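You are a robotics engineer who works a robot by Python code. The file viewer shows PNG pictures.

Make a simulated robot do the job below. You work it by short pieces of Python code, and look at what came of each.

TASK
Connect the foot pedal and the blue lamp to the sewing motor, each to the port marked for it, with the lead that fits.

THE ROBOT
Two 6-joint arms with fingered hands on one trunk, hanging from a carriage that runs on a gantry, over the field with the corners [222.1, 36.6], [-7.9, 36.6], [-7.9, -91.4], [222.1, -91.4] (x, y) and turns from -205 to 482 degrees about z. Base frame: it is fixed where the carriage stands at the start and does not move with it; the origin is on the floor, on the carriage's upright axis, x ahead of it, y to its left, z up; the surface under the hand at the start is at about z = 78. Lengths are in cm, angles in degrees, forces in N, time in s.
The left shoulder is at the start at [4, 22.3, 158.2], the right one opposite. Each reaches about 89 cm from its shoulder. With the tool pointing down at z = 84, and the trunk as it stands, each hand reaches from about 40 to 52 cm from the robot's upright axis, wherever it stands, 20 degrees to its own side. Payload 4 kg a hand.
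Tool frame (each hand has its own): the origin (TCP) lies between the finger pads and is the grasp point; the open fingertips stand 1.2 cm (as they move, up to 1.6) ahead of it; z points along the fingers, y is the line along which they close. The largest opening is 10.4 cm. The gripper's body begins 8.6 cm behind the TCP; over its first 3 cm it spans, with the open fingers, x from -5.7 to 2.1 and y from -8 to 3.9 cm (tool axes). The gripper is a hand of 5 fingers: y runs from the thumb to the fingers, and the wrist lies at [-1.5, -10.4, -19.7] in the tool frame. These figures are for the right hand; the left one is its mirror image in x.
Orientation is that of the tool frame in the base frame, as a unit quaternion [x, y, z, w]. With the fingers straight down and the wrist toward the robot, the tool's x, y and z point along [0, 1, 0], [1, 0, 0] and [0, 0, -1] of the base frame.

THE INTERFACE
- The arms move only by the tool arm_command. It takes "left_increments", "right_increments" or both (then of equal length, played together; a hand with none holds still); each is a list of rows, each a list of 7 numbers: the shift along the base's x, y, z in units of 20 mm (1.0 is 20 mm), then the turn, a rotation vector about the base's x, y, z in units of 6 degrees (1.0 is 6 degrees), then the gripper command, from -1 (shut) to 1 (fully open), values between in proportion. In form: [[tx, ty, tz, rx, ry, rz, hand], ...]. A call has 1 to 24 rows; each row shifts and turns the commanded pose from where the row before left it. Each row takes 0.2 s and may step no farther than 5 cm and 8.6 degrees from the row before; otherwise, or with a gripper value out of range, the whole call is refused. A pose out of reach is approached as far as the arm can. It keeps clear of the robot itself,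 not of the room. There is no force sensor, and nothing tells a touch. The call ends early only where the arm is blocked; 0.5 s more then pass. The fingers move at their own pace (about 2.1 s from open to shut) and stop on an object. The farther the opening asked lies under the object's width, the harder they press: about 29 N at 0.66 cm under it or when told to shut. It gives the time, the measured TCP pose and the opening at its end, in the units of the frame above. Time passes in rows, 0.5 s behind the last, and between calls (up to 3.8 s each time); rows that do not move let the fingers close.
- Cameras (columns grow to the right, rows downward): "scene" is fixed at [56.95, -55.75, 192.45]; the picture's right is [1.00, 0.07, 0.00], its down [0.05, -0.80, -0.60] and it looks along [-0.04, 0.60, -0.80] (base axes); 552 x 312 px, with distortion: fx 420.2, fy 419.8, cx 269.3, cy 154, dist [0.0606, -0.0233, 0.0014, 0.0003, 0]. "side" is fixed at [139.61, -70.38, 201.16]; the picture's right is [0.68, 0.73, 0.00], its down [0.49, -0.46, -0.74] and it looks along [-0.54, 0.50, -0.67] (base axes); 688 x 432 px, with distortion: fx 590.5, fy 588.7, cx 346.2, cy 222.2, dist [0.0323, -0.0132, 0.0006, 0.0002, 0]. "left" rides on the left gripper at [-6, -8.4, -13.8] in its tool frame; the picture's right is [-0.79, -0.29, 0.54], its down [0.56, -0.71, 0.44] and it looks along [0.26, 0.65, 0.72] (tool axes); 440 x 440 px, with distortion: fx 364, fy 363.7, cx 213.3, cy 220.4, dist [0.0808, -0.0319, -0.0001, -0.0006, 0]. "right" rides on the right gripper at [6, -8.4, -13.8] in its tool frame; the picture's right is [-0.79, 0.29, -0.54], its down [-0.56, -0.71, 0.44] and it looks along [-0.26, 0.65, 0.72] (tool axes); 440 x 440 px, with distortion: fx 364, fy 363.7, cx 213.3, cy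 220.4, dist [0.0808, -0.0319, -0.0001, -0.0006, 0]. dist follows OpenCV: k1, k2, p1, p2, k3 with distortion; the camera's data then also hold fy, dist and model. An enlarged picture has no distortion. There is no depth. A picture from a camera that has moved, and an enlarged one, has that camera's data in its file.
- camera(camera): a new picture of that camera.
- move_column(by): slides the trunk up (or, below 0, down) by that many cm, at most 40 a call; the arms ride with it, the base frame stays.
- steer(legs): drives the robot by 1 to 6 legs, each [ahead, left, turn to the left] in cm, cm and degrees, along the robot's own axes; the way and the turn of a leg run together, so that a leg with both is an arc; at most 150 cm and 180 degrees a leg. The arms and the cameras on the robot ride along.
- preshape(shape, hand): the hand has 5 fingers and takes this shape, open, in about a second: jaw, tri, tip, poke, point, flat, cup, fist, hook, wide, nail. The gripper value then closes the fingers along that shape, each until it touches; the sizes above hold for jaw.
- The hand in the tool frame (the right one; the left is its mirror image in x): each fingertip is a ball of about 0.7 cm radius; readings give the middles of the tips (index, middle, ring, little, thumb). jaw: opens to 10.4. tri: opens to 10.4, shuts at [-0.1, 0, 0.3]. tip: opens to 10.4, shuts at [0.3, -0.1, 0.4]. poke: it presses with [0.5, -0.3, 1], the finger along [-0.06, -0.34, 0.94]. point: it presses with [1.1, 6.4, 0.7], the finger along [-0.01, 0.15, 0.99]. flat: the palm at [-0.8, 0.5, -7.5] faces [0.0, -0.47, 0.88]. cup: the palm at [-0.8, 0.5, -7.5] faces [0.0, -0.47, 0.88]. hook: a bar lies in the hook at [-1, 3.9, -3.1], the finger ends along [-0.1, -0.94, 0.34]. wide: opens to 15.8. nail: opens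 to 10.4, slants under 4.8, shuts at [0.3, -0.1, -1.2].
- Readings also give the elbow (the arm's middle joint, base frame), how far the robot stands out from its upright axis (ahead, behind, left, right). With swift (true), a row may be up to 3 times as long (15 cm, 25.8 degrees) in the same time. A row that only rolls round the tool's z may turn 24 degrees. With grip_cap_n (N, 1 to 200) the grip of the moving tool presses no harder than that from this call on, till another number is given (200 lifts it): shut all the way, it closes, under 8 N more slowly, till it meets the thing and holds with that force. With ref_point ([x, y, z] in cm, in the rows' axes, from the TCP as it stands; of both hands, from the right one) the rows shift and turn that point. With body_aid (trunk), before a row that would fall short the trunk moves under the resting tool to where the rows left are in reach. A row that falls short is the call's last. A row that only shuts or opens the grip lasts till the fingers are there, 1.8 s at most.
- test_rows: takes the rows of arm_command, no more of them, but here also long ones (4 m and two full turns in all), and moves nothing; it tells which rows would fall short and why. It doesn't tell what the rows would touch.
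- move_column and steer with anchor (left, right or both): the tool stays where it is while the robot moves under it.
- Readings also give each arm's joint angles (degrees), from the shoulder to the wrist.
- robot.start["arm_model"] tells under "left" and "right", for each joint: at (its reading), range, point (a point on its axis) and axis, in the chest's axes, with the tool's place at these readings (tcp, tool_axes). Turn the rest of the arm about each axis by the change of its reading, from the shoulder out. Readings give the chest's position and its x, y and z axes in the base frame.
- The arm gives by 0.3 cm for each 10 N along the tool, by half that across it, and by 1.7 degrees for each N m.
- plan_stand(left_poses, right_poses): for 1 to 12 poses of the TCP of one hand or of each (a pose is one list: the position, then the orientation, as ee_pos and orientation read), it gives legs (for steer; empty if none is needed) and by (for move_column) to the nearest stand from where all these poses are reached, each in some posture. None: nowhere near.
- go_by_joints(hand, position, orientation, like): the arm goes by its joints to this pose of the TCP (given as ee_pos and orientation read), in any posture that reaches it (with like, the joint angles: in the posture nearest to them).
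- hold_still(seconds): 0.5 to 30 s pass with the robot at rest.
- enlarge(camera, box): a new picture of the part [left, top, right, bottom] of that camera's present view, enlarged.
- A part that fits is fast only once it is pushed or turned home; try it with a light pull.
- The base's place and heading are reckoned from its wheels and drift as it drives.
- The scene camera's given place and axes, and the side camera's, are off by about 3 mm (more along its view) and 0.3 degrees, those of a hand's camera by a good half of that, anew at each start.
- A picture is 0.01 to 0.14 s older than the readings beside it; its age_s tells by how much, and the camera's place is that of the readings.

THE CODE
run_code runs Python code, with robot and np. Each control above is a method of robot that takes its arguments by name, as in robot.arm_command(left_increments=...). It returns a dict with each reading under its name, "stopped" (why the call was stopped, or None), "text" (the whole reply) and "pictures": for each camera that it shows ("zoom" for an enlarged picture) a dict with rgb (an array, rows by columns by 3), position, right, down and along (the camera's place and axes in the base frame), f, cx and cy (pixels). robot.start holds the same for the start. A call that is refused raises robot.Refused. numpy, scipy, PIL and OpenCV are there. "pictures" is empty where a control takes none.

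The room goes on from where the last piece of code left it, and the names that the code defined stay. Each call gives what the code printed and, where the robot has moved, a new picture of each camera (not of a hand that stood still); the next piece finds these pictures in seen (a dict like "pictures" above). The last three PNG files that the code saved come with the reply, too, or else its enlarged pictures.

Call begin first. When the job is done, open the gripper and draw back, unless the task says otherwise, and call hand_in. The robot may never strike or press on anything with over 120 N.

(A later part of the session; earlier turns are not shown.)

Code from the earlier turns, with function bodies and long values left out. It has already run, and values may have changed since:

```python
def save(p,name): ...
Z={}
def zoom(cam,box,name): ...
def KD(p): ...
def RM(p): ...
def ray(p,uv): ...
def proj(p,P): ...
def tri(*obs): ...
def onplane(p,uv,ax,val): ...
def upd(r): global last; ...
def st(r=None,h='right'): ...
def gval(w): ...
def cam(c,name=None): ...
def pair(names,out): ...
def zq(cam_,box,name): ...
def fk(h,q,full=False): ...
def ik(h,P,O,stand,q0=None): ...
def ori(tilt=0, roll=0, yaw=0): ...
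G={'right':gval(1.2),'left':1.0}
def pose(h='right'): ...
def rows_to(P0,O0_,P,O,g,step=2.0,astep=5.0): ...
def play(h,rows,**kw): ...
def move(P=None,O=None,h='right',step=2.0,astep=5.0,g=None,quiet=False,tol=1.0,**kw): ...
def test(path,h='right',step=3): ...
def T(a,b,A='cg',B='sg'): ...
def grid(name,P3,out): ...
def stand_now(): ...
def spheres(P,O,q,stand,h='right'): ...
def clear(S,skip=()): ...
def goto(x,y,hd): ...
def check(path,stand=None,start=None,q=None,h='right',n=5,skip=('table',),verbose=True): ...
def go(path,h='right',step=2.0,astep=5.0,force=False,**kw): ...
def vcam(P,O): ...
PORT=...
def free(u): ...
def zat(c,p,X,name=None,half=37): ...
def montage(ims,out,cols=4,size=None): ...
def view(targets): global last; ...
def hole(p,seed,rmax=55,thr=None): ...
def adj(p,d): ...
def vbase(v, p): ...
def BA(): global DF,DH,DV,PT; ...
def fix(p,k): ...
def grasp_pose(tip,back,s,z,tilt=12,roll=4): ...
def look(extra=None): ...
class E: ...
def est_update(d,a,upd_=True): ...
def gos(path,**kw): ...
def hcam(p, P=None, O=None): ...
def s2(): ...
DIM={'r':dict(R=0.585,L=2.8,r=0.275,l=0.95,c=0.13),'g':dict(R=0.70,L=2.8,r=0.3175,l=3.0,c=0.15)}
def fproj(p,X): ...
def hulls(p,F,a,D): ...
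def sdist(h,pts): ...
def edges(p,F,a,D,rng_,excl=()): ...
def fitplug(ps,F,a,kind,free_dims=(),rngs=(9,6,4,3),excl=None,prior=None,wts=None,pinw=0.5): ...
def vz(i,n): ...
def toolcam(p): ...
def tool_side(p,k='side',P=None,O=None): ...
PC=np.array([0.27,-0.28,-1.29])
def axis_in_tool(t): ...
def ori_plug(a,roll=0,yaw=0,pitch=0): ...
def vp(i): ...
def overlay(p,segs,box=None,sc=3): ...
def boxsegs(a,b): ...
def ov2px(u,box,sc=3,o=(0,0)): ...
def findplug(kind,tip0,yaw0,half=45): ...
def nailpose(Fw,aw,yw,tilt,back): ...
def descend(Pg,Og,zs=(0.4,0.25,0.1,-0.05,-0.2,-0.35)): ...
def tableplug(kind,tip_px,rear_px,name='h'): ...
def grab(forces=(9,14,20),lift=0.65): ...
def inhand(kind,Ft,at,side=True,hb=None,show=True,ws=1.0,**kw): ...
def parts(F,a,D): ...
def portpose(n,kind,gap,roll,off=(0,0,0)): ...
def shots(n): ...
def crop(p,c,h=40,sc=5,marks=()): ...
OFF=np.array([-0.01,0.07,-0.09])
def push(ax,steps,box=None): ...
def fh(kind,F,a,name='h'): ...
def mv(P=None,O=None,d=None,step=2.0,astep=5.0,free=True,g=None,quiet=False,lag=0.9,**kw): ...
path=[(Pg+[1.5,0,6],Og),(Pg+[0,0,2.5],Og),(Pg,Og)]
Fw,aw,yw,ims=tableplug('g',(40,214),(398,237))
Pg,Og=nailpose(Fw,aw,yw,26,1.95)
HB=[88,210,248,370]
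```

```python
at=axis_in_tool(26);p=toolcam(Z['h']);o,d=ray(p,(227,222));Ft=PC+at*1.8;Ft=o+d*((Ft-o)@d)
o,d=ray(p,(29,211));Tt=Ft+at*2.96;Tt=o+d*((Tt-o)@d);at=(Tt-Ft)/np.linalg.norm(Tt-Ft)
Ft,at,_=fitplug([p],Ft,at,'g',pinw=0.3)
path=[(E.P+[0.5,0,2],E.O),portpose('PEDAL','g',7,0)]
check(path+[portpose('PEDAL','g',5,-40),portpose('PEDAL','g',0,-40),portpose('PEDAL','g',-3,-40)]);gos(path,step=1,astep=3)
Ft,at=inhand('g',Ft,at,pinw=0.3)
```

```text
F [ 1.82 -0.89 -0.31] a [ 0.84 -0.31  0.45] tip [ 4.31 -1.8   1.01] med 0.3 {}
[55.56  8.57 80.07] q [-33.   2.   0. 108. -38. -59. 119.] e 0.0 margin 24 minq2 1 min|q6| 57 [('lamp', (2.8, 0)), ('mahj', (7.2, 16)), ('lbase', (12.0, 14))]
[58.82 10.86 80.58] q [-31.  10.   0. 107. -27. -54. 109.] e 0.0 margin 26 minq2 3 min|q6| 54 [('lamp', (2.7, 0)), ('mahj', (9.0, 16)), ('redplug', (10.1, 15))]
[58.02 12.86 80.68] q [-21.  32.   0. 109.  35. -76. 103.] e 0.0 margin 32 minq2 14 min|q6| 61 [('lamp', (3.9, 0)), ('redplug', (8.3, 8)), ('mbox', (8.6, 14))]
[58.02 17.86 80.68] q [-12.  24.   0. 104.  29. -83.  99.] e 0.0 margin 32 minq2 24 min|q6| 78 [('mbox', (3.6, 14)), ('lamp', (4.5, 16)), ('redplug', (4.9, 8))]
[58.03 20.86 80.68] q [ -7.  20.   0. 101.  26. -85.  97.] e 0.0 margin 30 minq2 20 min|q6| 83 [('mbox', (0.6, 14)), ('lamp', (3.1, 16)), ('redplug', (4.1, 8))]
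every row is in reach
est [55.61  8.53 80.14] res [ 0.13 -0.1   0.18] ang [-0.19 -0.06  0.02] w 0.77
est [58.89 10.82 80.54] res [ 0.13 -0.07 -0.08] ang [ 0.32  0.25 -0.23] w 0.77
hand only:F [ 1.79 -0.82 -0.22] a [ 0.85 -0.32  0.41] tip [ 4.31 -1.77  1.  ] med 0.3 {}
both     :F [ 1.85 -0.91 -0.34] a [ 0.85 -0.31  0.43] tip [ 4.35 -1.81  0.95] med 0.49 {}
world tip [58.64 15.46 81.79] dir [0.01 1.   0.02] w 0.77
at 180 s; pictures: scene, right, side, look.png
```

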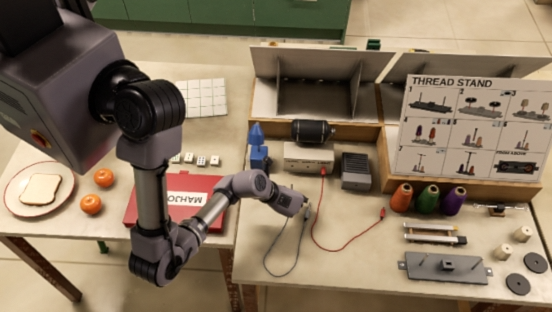

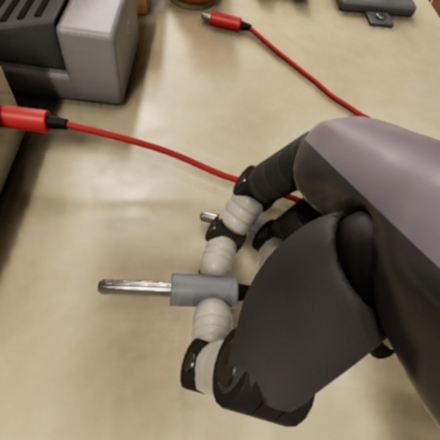

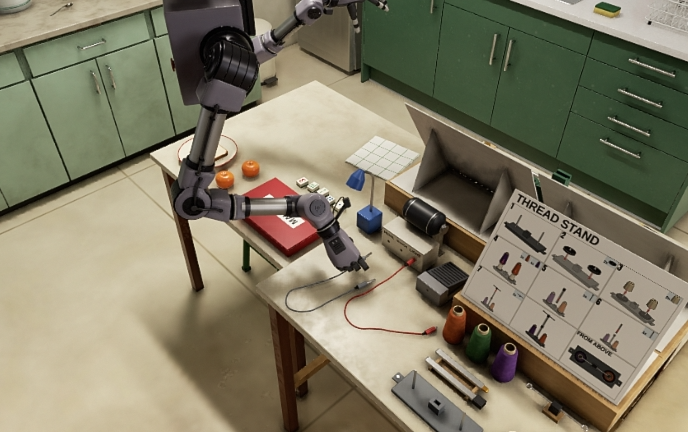

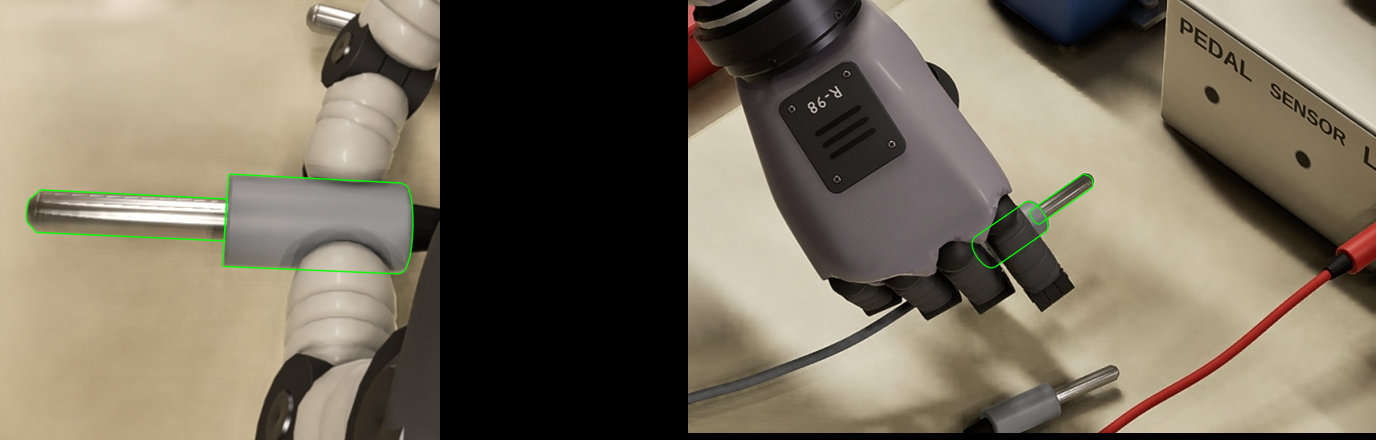

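```python
path=[portpose('PEDAL','g',6,-28,OFF),portpose('PEDAL','g',1.0,-28,OFF)]
check(path+[portpose('PEDAL','g',1,-38),portpose('PEDAL','g',-3,-38)],n=8);gos(path,step=1,astep=3)
def shots(n,back=1.5):
    upd(robot.hold_still(seconds=0.5))
    zq('right',HB,'h');zat('right',hcam(cam('right')),PORT[n]+[0,-0.4,0],'hp',37);zat('side',fix(cam('side'),'side'),PORT[n]+[0,-back,0],'s',22)
    print('pred hole px hand',fproj(hcam(Z['hp']),PORT[n][None]),'side',fproj(fix(Z['s'],'side'),PORT[n][None]),Z['s']['f'])
    pair(['h','hp','s'],'look')
shots('PEDAL')
```

```text
[58.24 11.9  80.47] q [-25.  26.   0. 112.  17. -73. 103.] e 0.0 margin 32 minq2 12 min|q6| 57 [('lamp', (3.4, 0)), ('redplug', (8.9, 8)), ('mbox', (9.5, 14))]
[58.25 16.9  80.47] q [-16.  18.   0. 107.  12. -78.  98.] e 0.0 margin 33 minq2 18 min|q6| 74 [('lamp', (2.0, 16)), ('mbox', (4.5, 14)), ('redplug', (5.2, 8))]
[58.06 16.83 80.63] q [-14.  24.   0. 106.  27. -82.  99.] e 0.0 margin 33 minq2 19 min|q6| 79 [('lamp', (2.3, 16)), ('mbox', (4.5, 14)), ('redplug', (5.2, 8))]
[58.06 20.83 80.63] q [ -7.  19.   0. 101.  23. -85.  96.] e 0.0 margin 30 minq2 19 min|q6| 82 [('mbox', (0.6, 14)), ('lamp', (2.5, 16)), ('redplug', (4.0, 8))]
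every row is in reach
est [58.16 11.95 80.5 ] res [-0.12  0.08  0.05] ang [-0.04  0.33  0.01] w 0.77
est [58.26 16.93 80.42] res [ 0.02  0.07 -0.11] ang [-0.13 -0.19  0.11] w 0.77
pred hole px hand [[163.74 222.05]] side [[387.84 197.45]] 5796.6
at 185 s; pictures: scene, right, side, look.png
```

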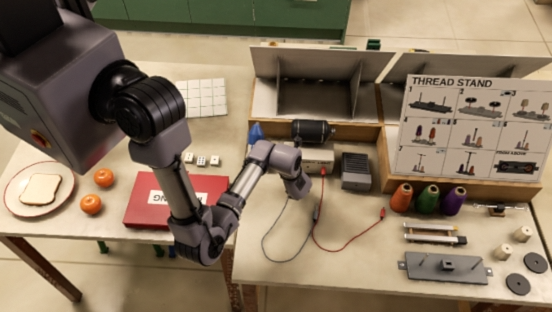

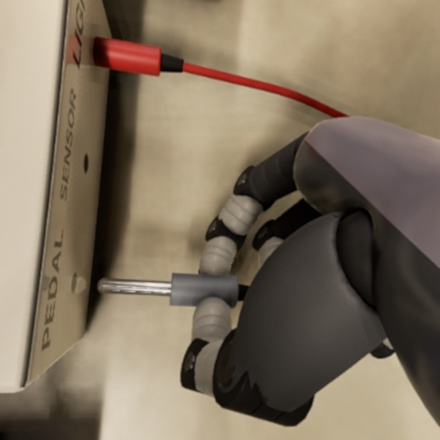

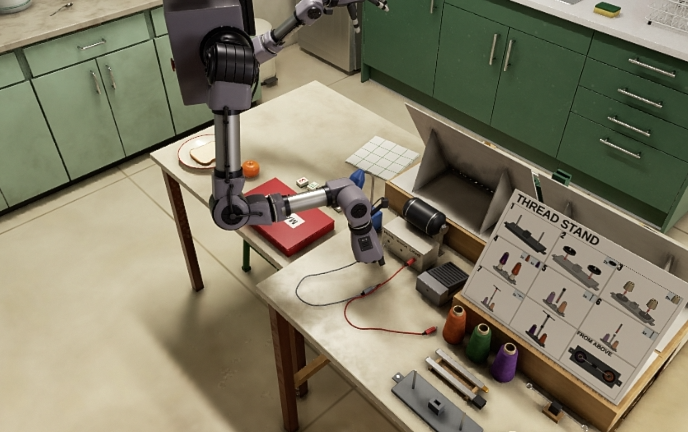

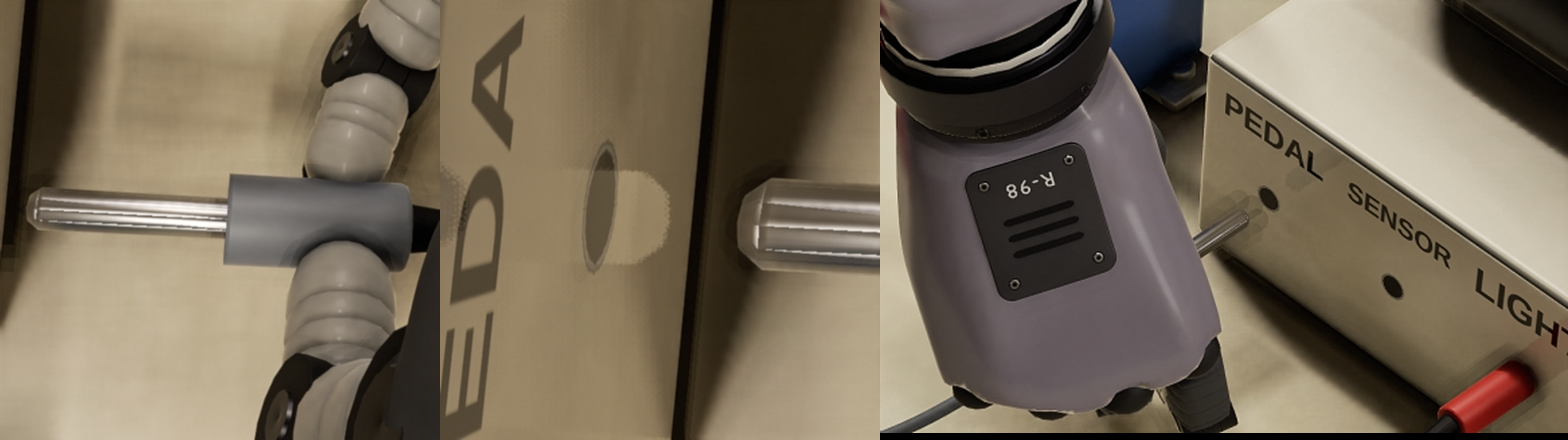

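```python
def align(n,kind,ch,F,a,cs0=None):
    s_=fix(Z['s'],'side');cs0=fproj(s_,PORT[n][None])[0] if cs0 is None else cs0
    cs,e2,_=hole(Z['s'],cs0,16,10)
    H,err=tri((hcam(Z['hp']),ch),(s_,cs));print('hole',H,err,'off',H-PORT[n])
    D=DIM[kind];F1,a1,_=fitplug([toolcam(Z['h'])],F,a,kind,pinw=0.4)
    # slide along the hand camera's ray and show the pin outline in the side picture
    o=toolcam(Z['h'])['position'];T1=F1+a1*D['l'];dr=(T1-o)/np.linalg.norm(T1-o);ims=[]
    for k in (-0.12,0,0.12):
        Tw=E.P+E.O@(T1+dr*k);aw=E.O@a1;hl=hulls(s_,Tw-aw*D['l'],aw,D)[1];c=fproj(s_,Tw[None])[0]
        ims.append(crop(Z['s'],(c+cs)/2,32,7,[cs,hl.points[hl.vertices]]));print(k,'H-T',H-Tw,'tool tip',T1+dr*k)
    ims+=[crop(Z['s'],(c+cs)/2,32,7),crop(Z['hp'],np.array(ch),80,2.8,[ch])]
    print('dir',np.round(E.O@a1,3));montage(ims,'look',3);return F1,a1,dr,H
F1,a1,dr,H=align('PEDAL','g',(161,207),Ft,at)
```

```text
hole [58.65 22.48 81.77] [0.04 0.04] off [ 0.08 -0.01  0.03]
F [ 1.78 -0.79 -0.21] a [ 0.86 -0.33  0.39] tip [ 4.33 -1.75  0.93] med 0.23 {}
-0.12 H-T [0.03 0.95 0.09] tool tip [ 4.34 -1.8   0.82]
0 H-T [0.04 0.93 0.21] tool tip [ 4.33 -1.75  0.93]
0.12 H-T [0.05 0.91 0.32] tool tip [ 4.32 -1.71  1.04]
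dir [0.01 1.   0.05]
at 185 s; pictures: look.png
```

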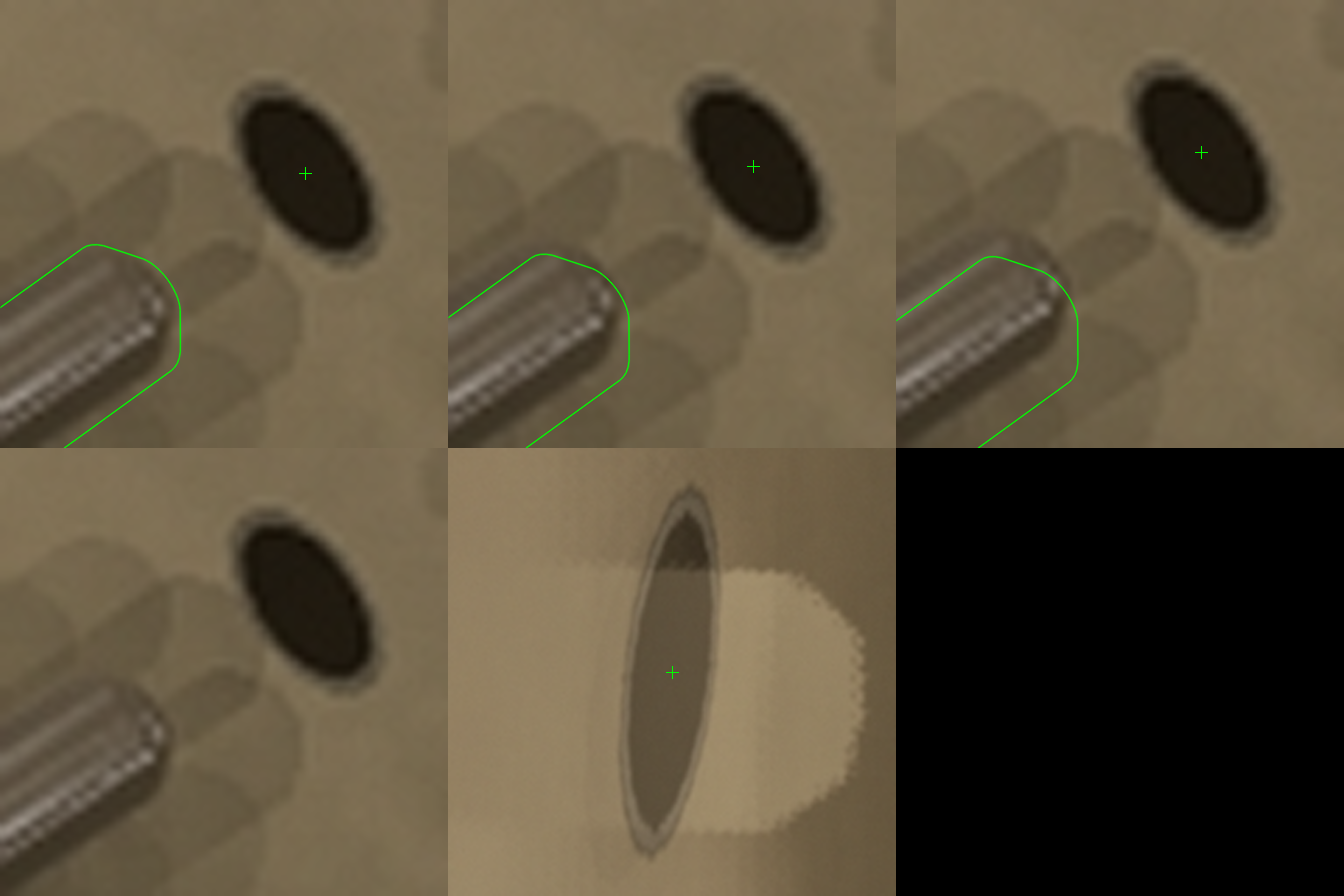

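```python
s_=fix(Z['s'],'side');T1=F1+a1*2.96
px=fproj(s_,(E.P+E.O@(T1-dr*0.12))[None])[0]+[-1.7,-0.9]
T_,err=tri((hcam(Z['h']),fproj(toolcam(Z['h']),T1[None])[0]),(s_,px));print(T_,err,'H-T',H-T_,E.O.T@(T_-E.P))
Tt=E.O.T@(T_-E.P);at=np.array([0.86,-0.32,0.40]);at/=np.linalg.norm(at);Ft=Tt-at*2.96;OFF=H-PORT['PEDAL']
path=[portpose('PEDAL','g',1.0,-36,OFF),portpose('PEDAL','g',0.35,-36,OFF)]
check(path+[portpose('PEDAL','g',-3.3,-36,OFF)]);gos(path,step=0.6,astep=3)
shots('PEDAL')
```

```text
[58.6  21.5  81.73] [0.02 0.02] H-T [0.05 0.98 0.04] [ 4.33 -1.83  0.78]
[58.18 16.86 80.68] q [-13.  23.   0. 106.  23. -84.  98.] e 0.0 margin 31 minq2 19 min|q6| 79 [('lamp', (2.2, 16)), ('mbox', (4.4, 14)), ('redplug', (5.1, 8))]
[58.18 17.51 80.68] q [-12.  22.   0. 105.  22. -85.  97.] e 0.0 margin 30 minq2 22 min|q6| 84 [('lamp', (3.3, 16)), ('mbox', (3.7, 14)), ('redplug', (4.8, 8))]
[58.19 21.16 80.68] q [ -5.  17.   0. 100.  18. -87.  95.] e 0.0 margin 28 minq2 17 min|q6| 85 [('mbox', (0.1, 14)), ('lamp', (1.8, 16)), ('redplug', (3.9, 8))]
every row is in reach
est [58.2  16.91 80.69] res [0.06 0.12 0.03] ang [ 0.4  -0.33 -0.38] w 0.73
est [58.18 17.49 80.65] res [-0.02 -0.06 -0.1 ] ang [-0.1  -0.32  0.25] w 0.73
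pred hole px hand [[161.1 217.7]] side [[387.84 197.45]] 5796.6
at 187 s; pictures: scene, right, side, look.png
```

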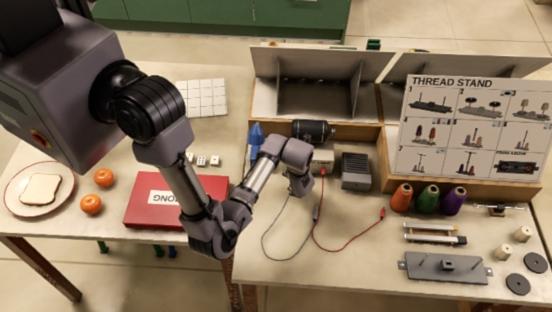

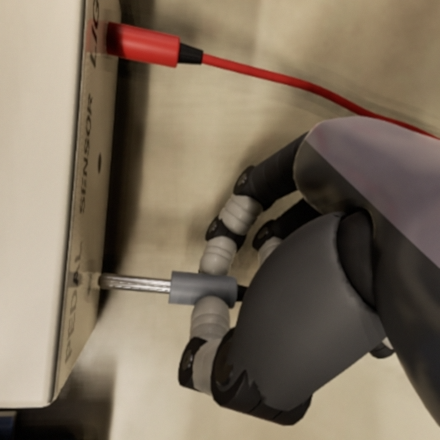

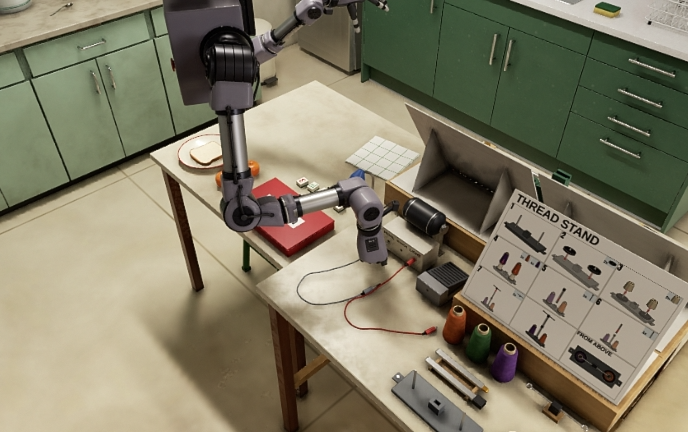

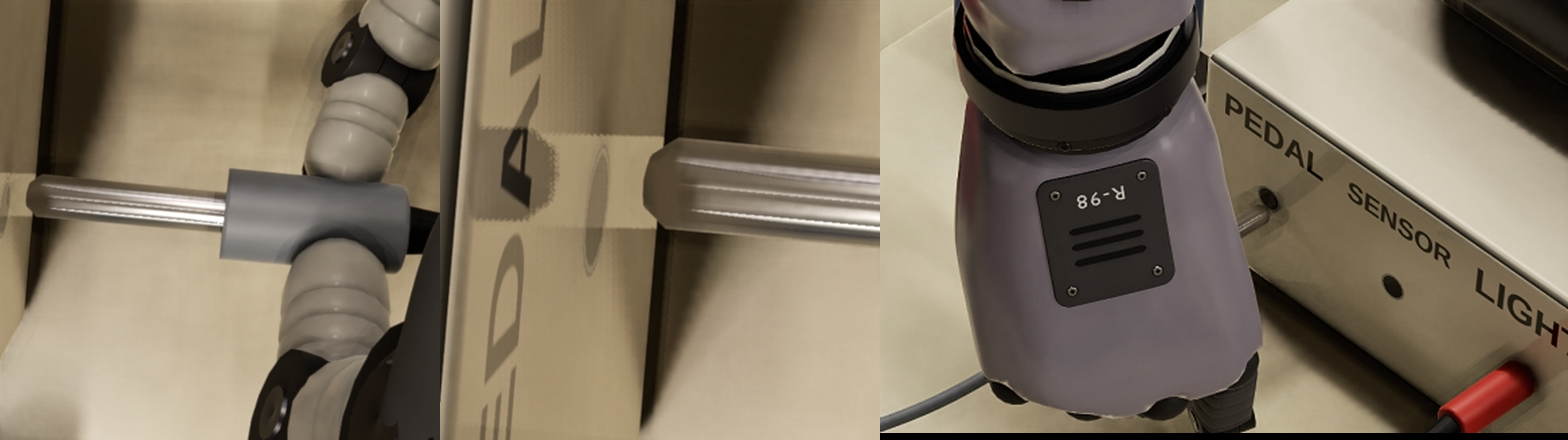

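```python
h0=Z['h'];upd(robot.hold_still(seconds=2));shots('PEDAL');print(np.abs(np.asarray(h0['rgb'],float)-Z['h']['rgb']).mean())
p=toolcam(Z['h']);o,d=ray(p,(225,213));F0=o+d*((Ft-o)@d);o,d=ray(p,(28,195));T0=o+d*((Ft+at*2.96-o)@d)
F1,a1,dr,H=align('PEDAL','g',(156,211),F0,T0-F0)
pair(['h','hp'],'look2')
```

```text
pred hole px hand [[161.1 217.7]] side [[387.84 197.45]] 5796.6
1.3017613636363636
hole [58.59 22.53 81.65] [0.01 0.01] off [ 0.02  0.05 -0.09]
F [ 1.86 -0.73 -0.21] a [ 0.88 -0.29  0.39] tip [ 4.45 -1.58  0.94] med 0.19 {}
-0.12 H-T [-0.24  0.35  0.06] tool tip [ 4.46 -1.63  0.83]
0 H-T [-0.21  0.34  0.17] tool tip [ 4.45 -1.58  0.94]
0.12 H-T [-0.19  0.32  0.29] tool tip [ 4.44 -1.53  1.04]
dir [ 0.04  1.   -0.01]
at 189 s; pictures: scene, side, look.png, look2.png
```

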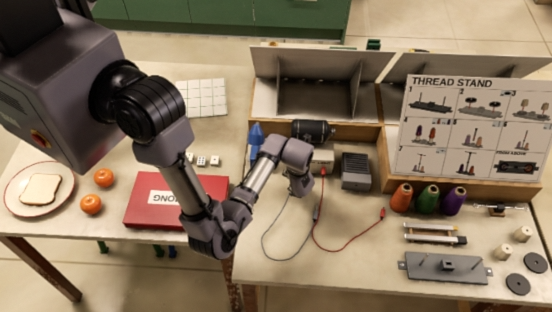

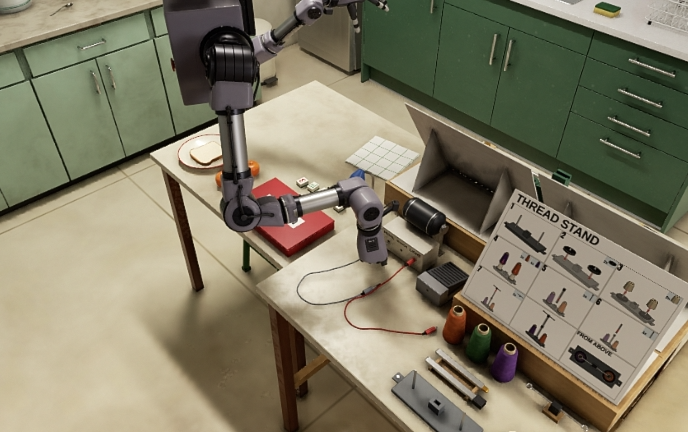

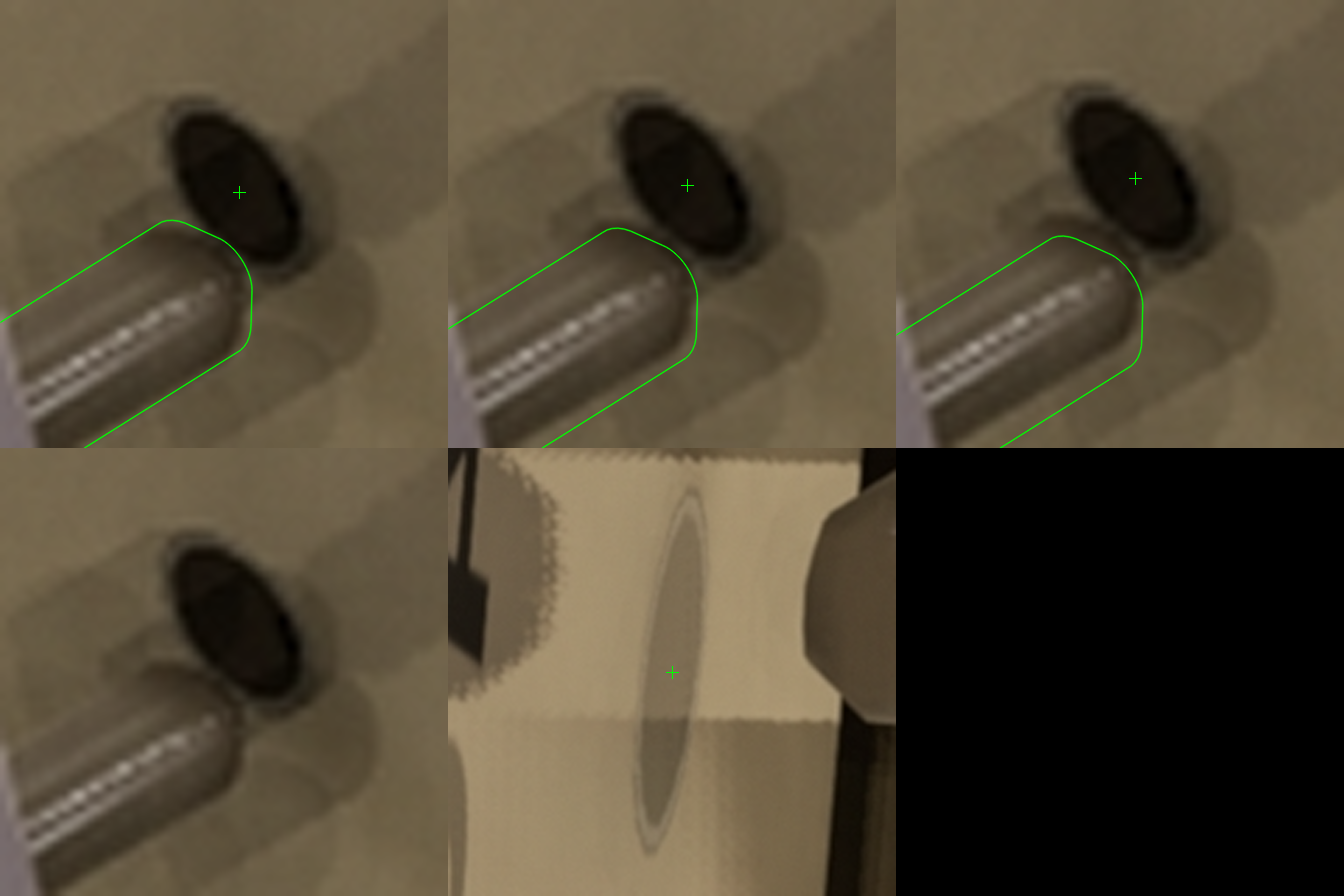

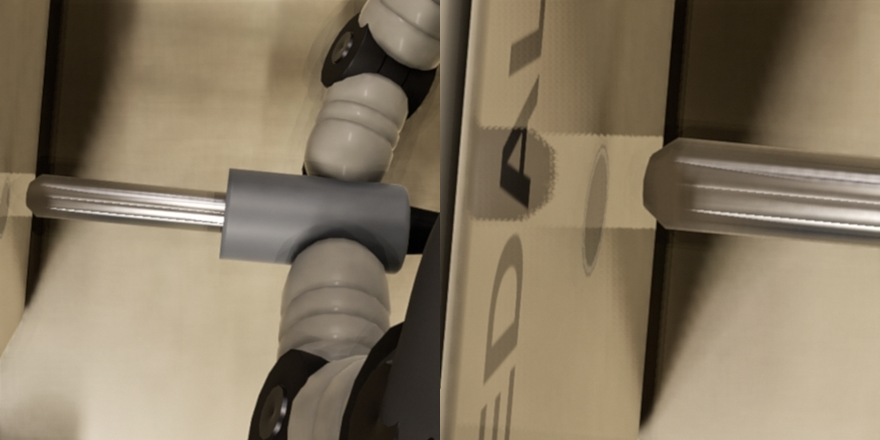

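```python
at=a1.copy();Ft=F1-dr*0.12;OFF=H-PORT['PEDAL']
gos([portpose('PEDAL','g',0.25,-36,OFF)],step=0.3,astep=2)
shots('PEDAL')
```

```text
every row is in reach
est [58.13 17.55 80.67] res [ 0.06 -0.12  0.  ] ang [-0.27  0.05  0.06] w 0.71
pred hole px hand [[164.25 219.19]] side [[387.84 197.45]] 5796.6
at 191 s; pictures: scene, side, look.png
```

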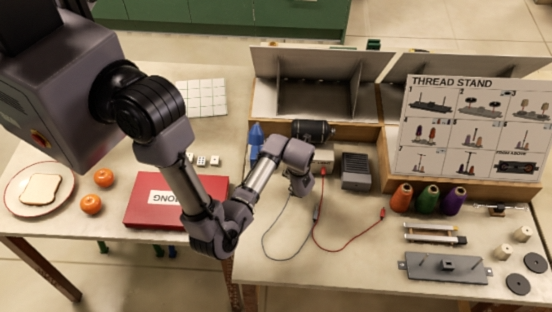

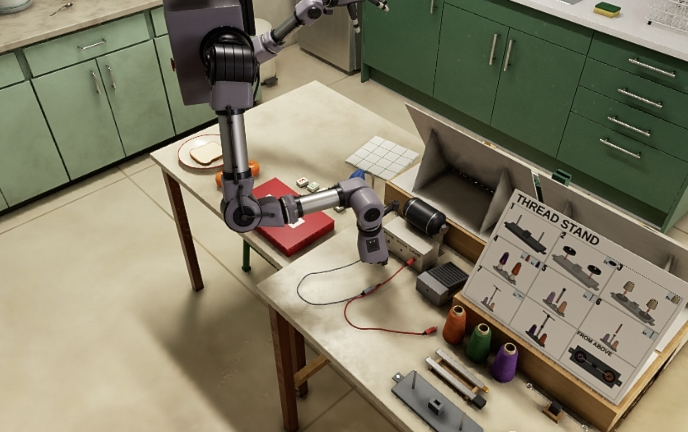

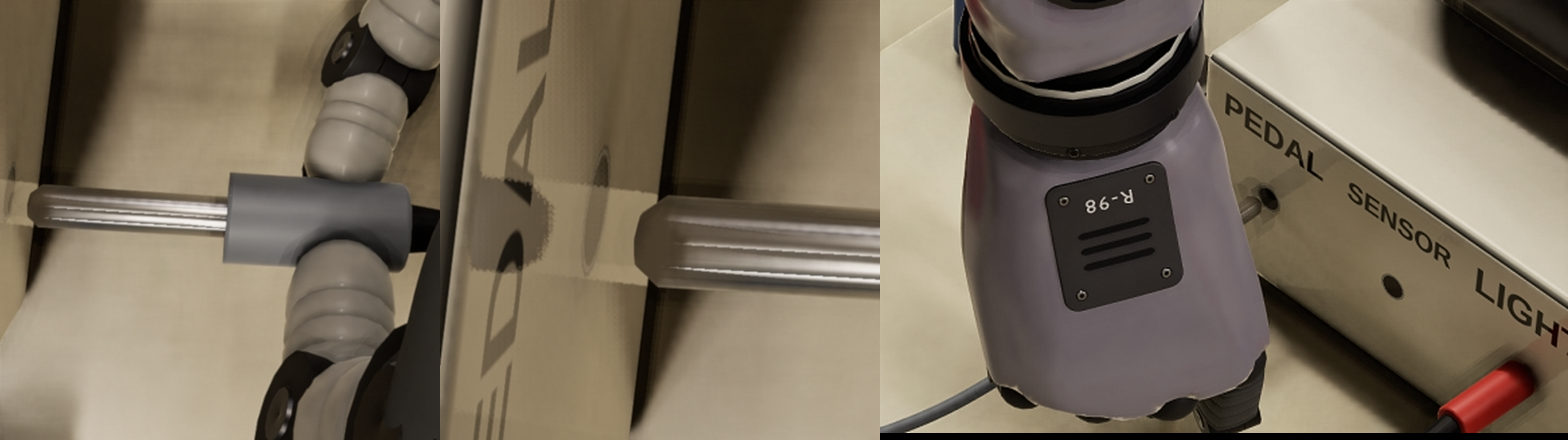

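```python
ims=[]
for d in [[0.1,0,0],[0.1,0,0],[0,0,0]]:
    mv(d=d,free=False);ims.append(zq('right',HB,'h'));s2()
shots('PEDAL');montage(ims,'look2',3)
```

```text
est [58.23 17.55 80.67] res [-0.04  0.04 -0.1 ] ang [-0.21  0.07 -0.05] w 0.71
   w 0.71 [0.68, 0.77, -1.23] [0.02, -1.44, -1.28]
est [58.33 17.55 80.67] res [-0.    0.07 -0.03] ang [-0.27  0.16 -0.01] w 0.71
   w 0.71 [0.68, 0.77, -1.23] [0.02, -1.44, -1.28]
est [58.33 17.55 80.67] res [-0.02  0.07 -0.04] ang [-0.21  0.07 -0.05] w 0.71
   w 0.71 [0.68, 0.77, -1.23] [0.02, -1.44, -1.28]
pred hole px hand [[160.84 218.  ]] side [[387.84 197.45]] 5796.6
at 192 s; pictures: scene, side, look.png, look2.png
```

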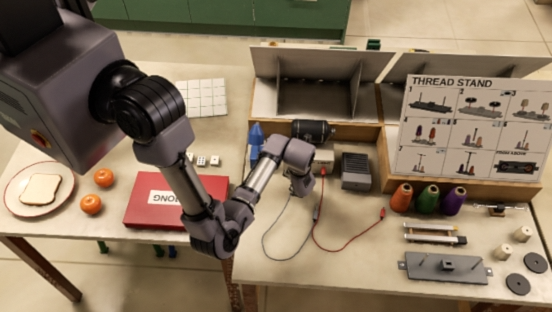

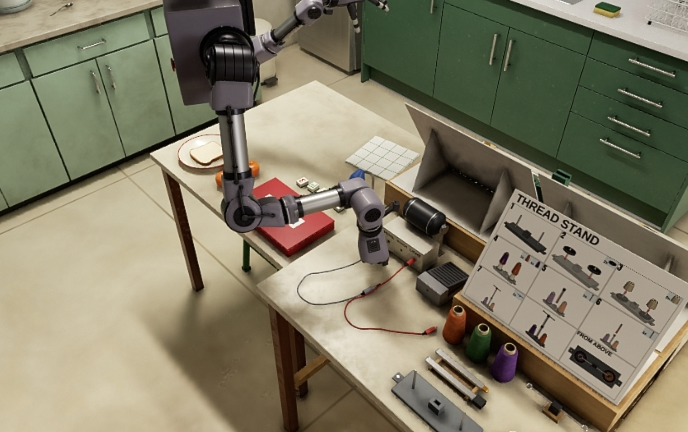

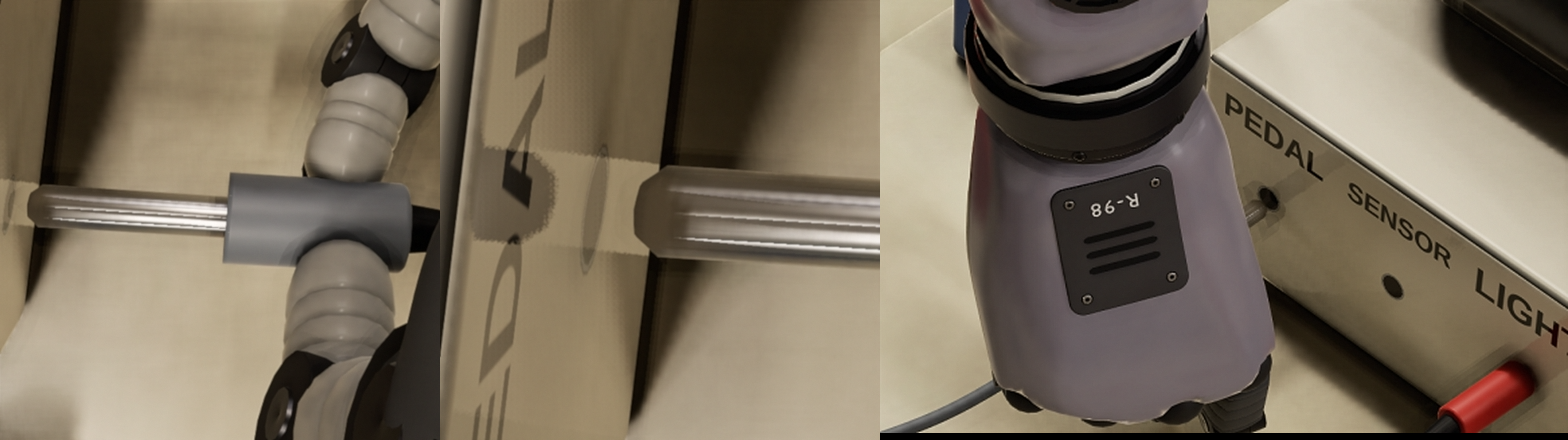

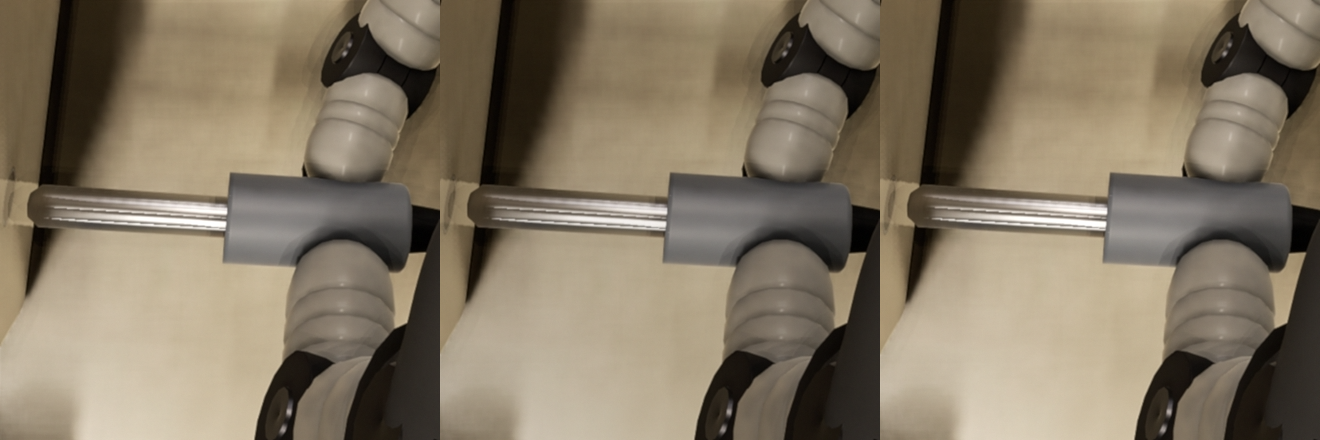

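```python
p=toolcam(Z['h']);o,d=ray(p,(227,218));F0=o+d*((Ft-o)@d);o,d=ray(p,(28,206));T0=o+d*((Ft+at*2.96-o)@d)
F1,a1,dr,H=align('PEDAL','g',(155,210),F0,T0-F0)
```

```text
hole [58.59 22.53 81.67] [0.02 0.02] off [ 0.02  0.04 -0.07]
F [ 1.79 -0.77 -0.2 ] a [ 0.86 -0.31  0.39] tip [ 4.35 -1.7   0.96] med 0.23 {}
-0.12 H-T [-0.06  0.32 -0.02] tool tip [ 4.37 -1.75  0.85]
0 H-T [-0.04  0.3   0.1 ] tool tip [ 4.35 -1.7   0.96]
0.12 H-T [-0.01  0.28  0.22] tool tip [ 4.34 -1.65  1.07]
dir [-0.03  1.    0.01]
at 192 s; pictures: look.png
```

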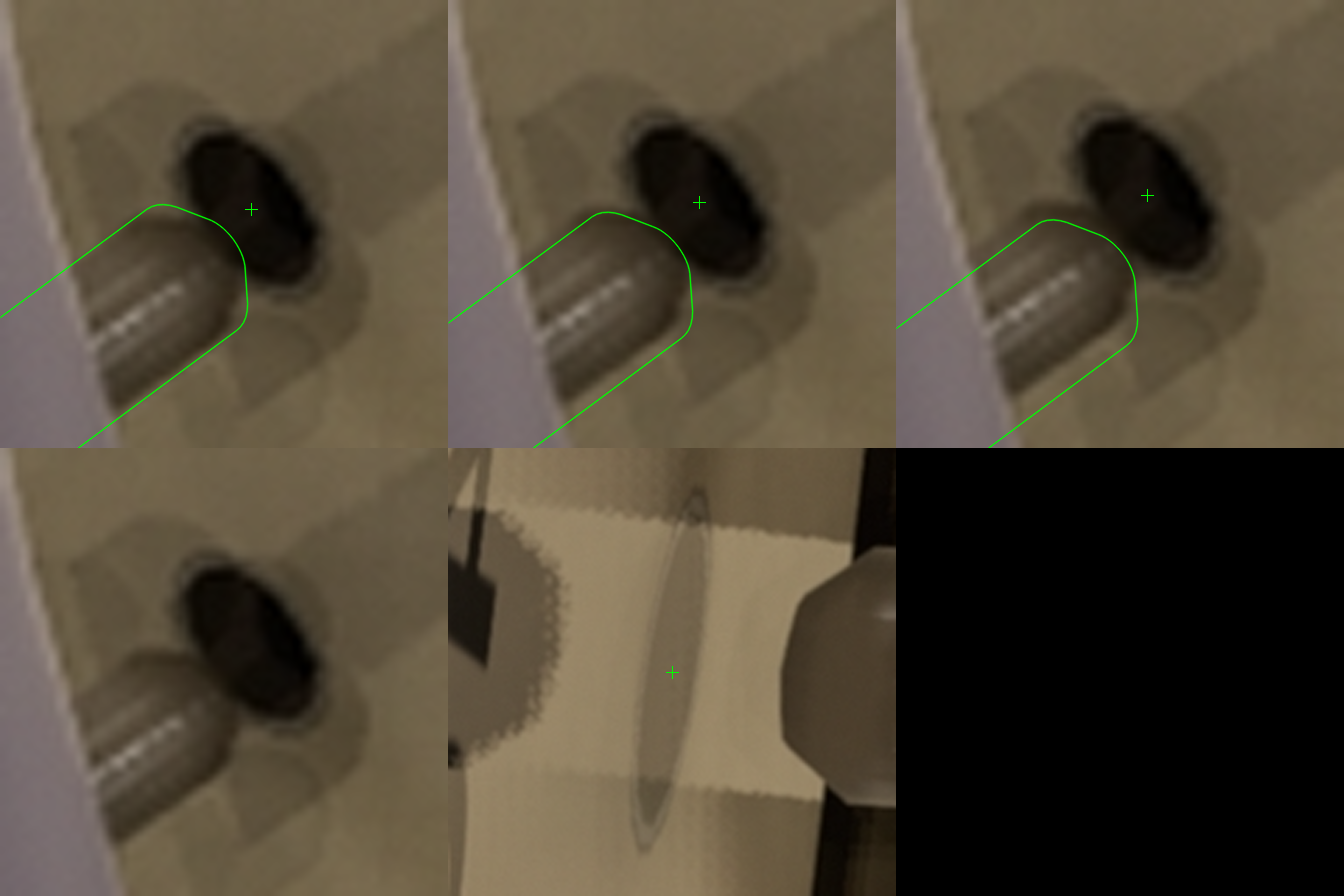

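```python
def pushfit(kind,ds,lag=1.3):
    global F1,a1
    ims=[]
    for d in ds:
        mv(d=d,free=False,step=0.25,lag=lag);zq('right',HB,'h');F1,a1,i1=fh(kind,F1,a1);ims.append(i1)
    montage(ims,'look',3)
pushfit('g',[[-0.04,0.3,0.04],[-0.03,0.25,0],[-0.04,0.25,0.02],[-0.03,0.3,0.02]])
```

```text
est [58.29 17.85 80.71] res [-0.07 -0.    0.  ] ang [-0.13  0.17 -0.15] w 0.71
F [ 1.79 -0.76 -0.18] a [ 0.86 -0.32  0.39] tip [ 4.35 -1.69  0.97] med 0.08 {}
   world F [58.6  19.56 81.56] dir [-0.03  1.    0.01] pitch 0.7 yaw 1.5
est [58.26 18.1  80.71] res [-0.13  0.1   0.03] ang [-0.13  0.17 -0.15] w 0.71
F [ 1.78 -0.76 -0.18] a [ 0.86 -0.31  0.39] tip [ 4.34 -1.69  0.98] med 0.1 {}
   world F [58.51 19.91 81.59] dir [-0.03  1.    0.01] pitch 0.6 yaw 1.6
est [58.22 18.35 80.73] res [-0.01  0.05 -0.11] ang [-0.13  0.17 -0.15] w 0.71
F [ 1.8  -0.75 -0.21] a [ 0.87 -0.31  0.38] tip [ 4.38 -1.68  0.9 ] med 0.11 {}
   world F [58.61 20.11 81.48] dir [-0.01  1.    0.02] pitch 1.4 yaw 0.8
est [58.19 18.65 80.75] res [ 0.05 -0.01 -0.01] ang [-0.21  0.07 -0.05] w 0.71
F [ 1.8  -0.74 -0.19] a [ 0.87 -0.31  0.38] tip [ 4.38 -1.65  0.94] med 0.11 {}
   world F [58.64 20.36 81.58] dir [-0.01  1.    0.01] pitch 0.8 yaw 0.8
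at 195 s; pictures: scene, right, side, look.png
```

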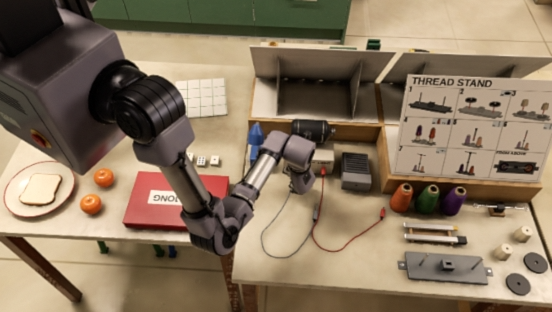

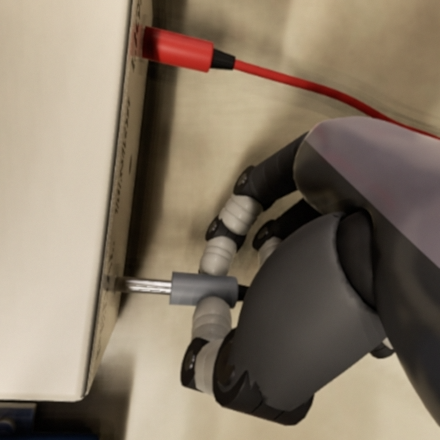

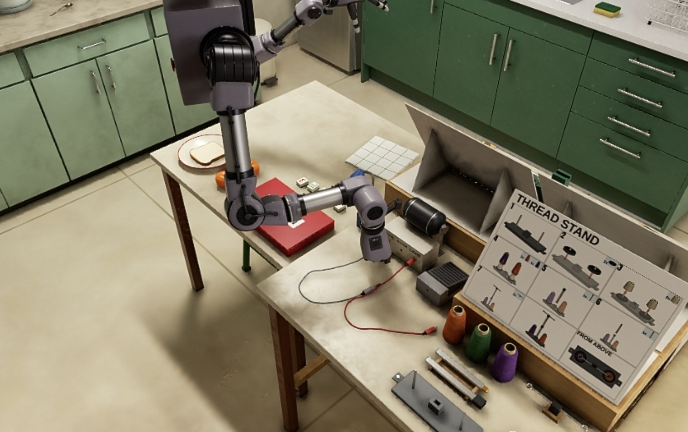

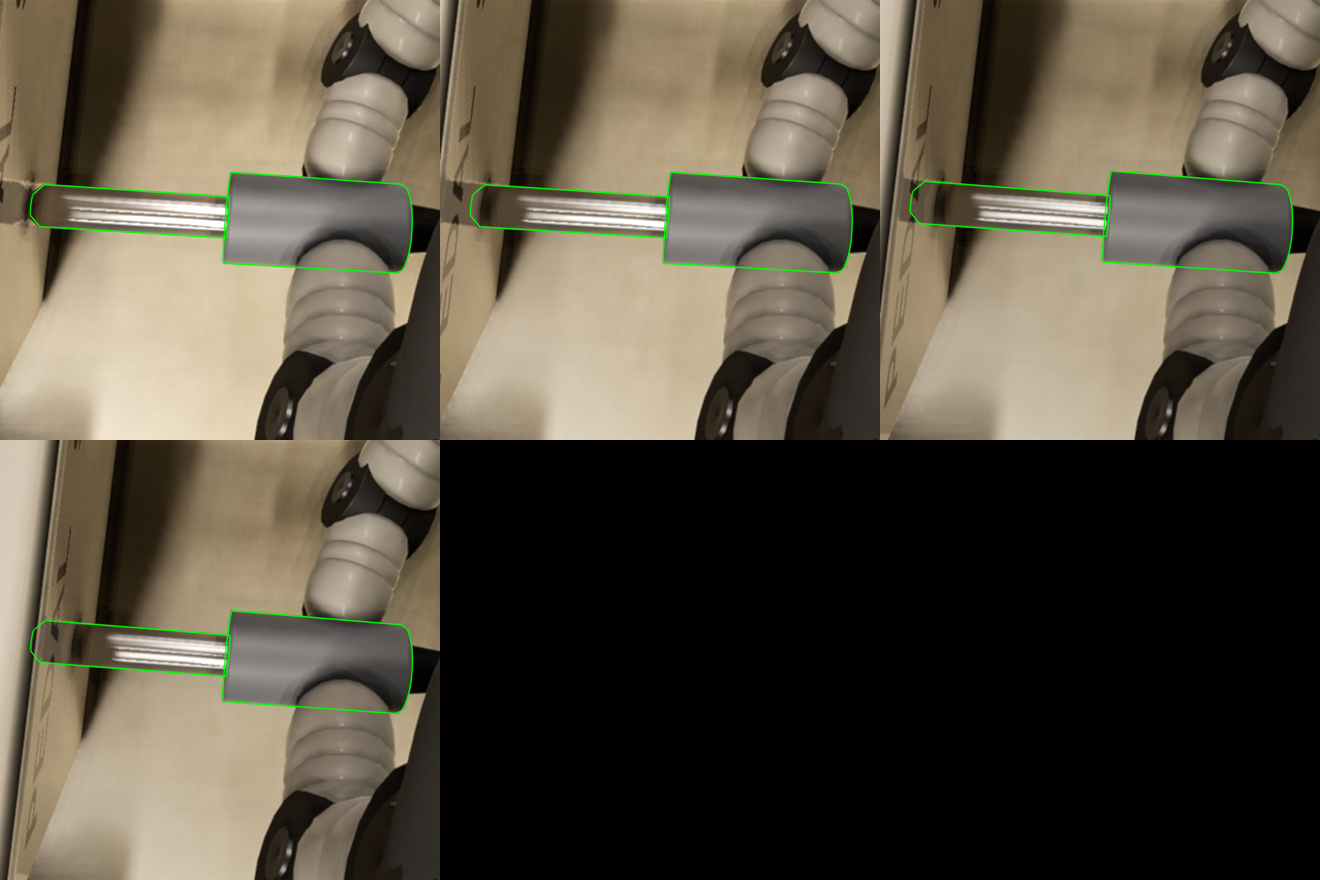

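```python
check([(E.P+[0,2.2,0],E.O)])
pushfit('g',[[-0.03,0.4,0.02],[0,0.4,0.02],[0,0.4,0],[0,0.4,0],[0,0.3,0]],lag=0.9)
```

```text
[58.19 20.85 80.75] q [ -6.  18.   0. 101.  19. -87.  93.] e 0.0 margin 28 minq2 18 min|q6| 86 [('mbox', (0.5, 14)), ('lamp', (2.1, 16)), ('redplug', (3.8, 8))]
est [58.16 19.05 80.77] res [-0.09 -0.1   0.02] ang [-0.26  0.09 -0.2 ] w 0.71
F [ 1.78 -0.71 -0.23] a [ 0.88 -0.3   0.37] tip [ 4.39 -1.61  0.85] med 0.11 {}
   world F [58.51 20.63 81.64] dir [0.   1.   0.02] pitch 1.4 yaw -0.1
est [58.16 19.45 80.79] res [-0.11 -0.33 -0.02] ang [-0.33  0.22 -0.25] w 0.65
F [ 1.76 -0.68 -0.26] a [ 0.88 -0.29  0.37] tip [ 4.36 -1.55  0.84] med 0.15 {}
   world F [58.52 20.76 81.61] dir [0.   1.   0.02] pitch 0.9 yaw -0.2
est [58.16 19.85 80.79] res [-0.07 -0.23 -0.05] ang [-0.28  0.2  -0.1 ] w 0.65
F [ 1.77 -0.67 -0.28] a [ 0.89 -0.29  0.35] tip [ 4.39 -1.54  0.77] med 0.21 {}
   world F [58.57 21.26 81.6 ] dir [0.01 1.   0.03] pitch 1.7 yaw -0.9
est [58.16 20.25 80.79] res [-0.   -0.45 -0.07] ang [-0.42  0.2   0.04] w 0.64
F [ 1.73 -0.67 -0.29] a [ 0.88 -0.3   0.36] tip [ 4.35 -1.56  0.77] med 0.18 {}
   world F [58.63 21.41 81.58] dir [0.01 1.   0.03] pitch 1.7 yaw -0.6
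est [58.16 20.55 80.79] res [-0.05 -0.49 -0.08] ang [-0.56  0.16 -0.1 ] w 0.64
F [ 1.68 -0.69 -0.32] a [ 0.88 -0.32  0.35] tip [ 4.29 -1.63  0.73] med 0.22 {}
   world F [58.56 21.62 81.6 ] dir [-0.    1.    0.04] pitch 2.4 yaw 0.2
at 199 s; pictures: scene, right, side, look.png
```

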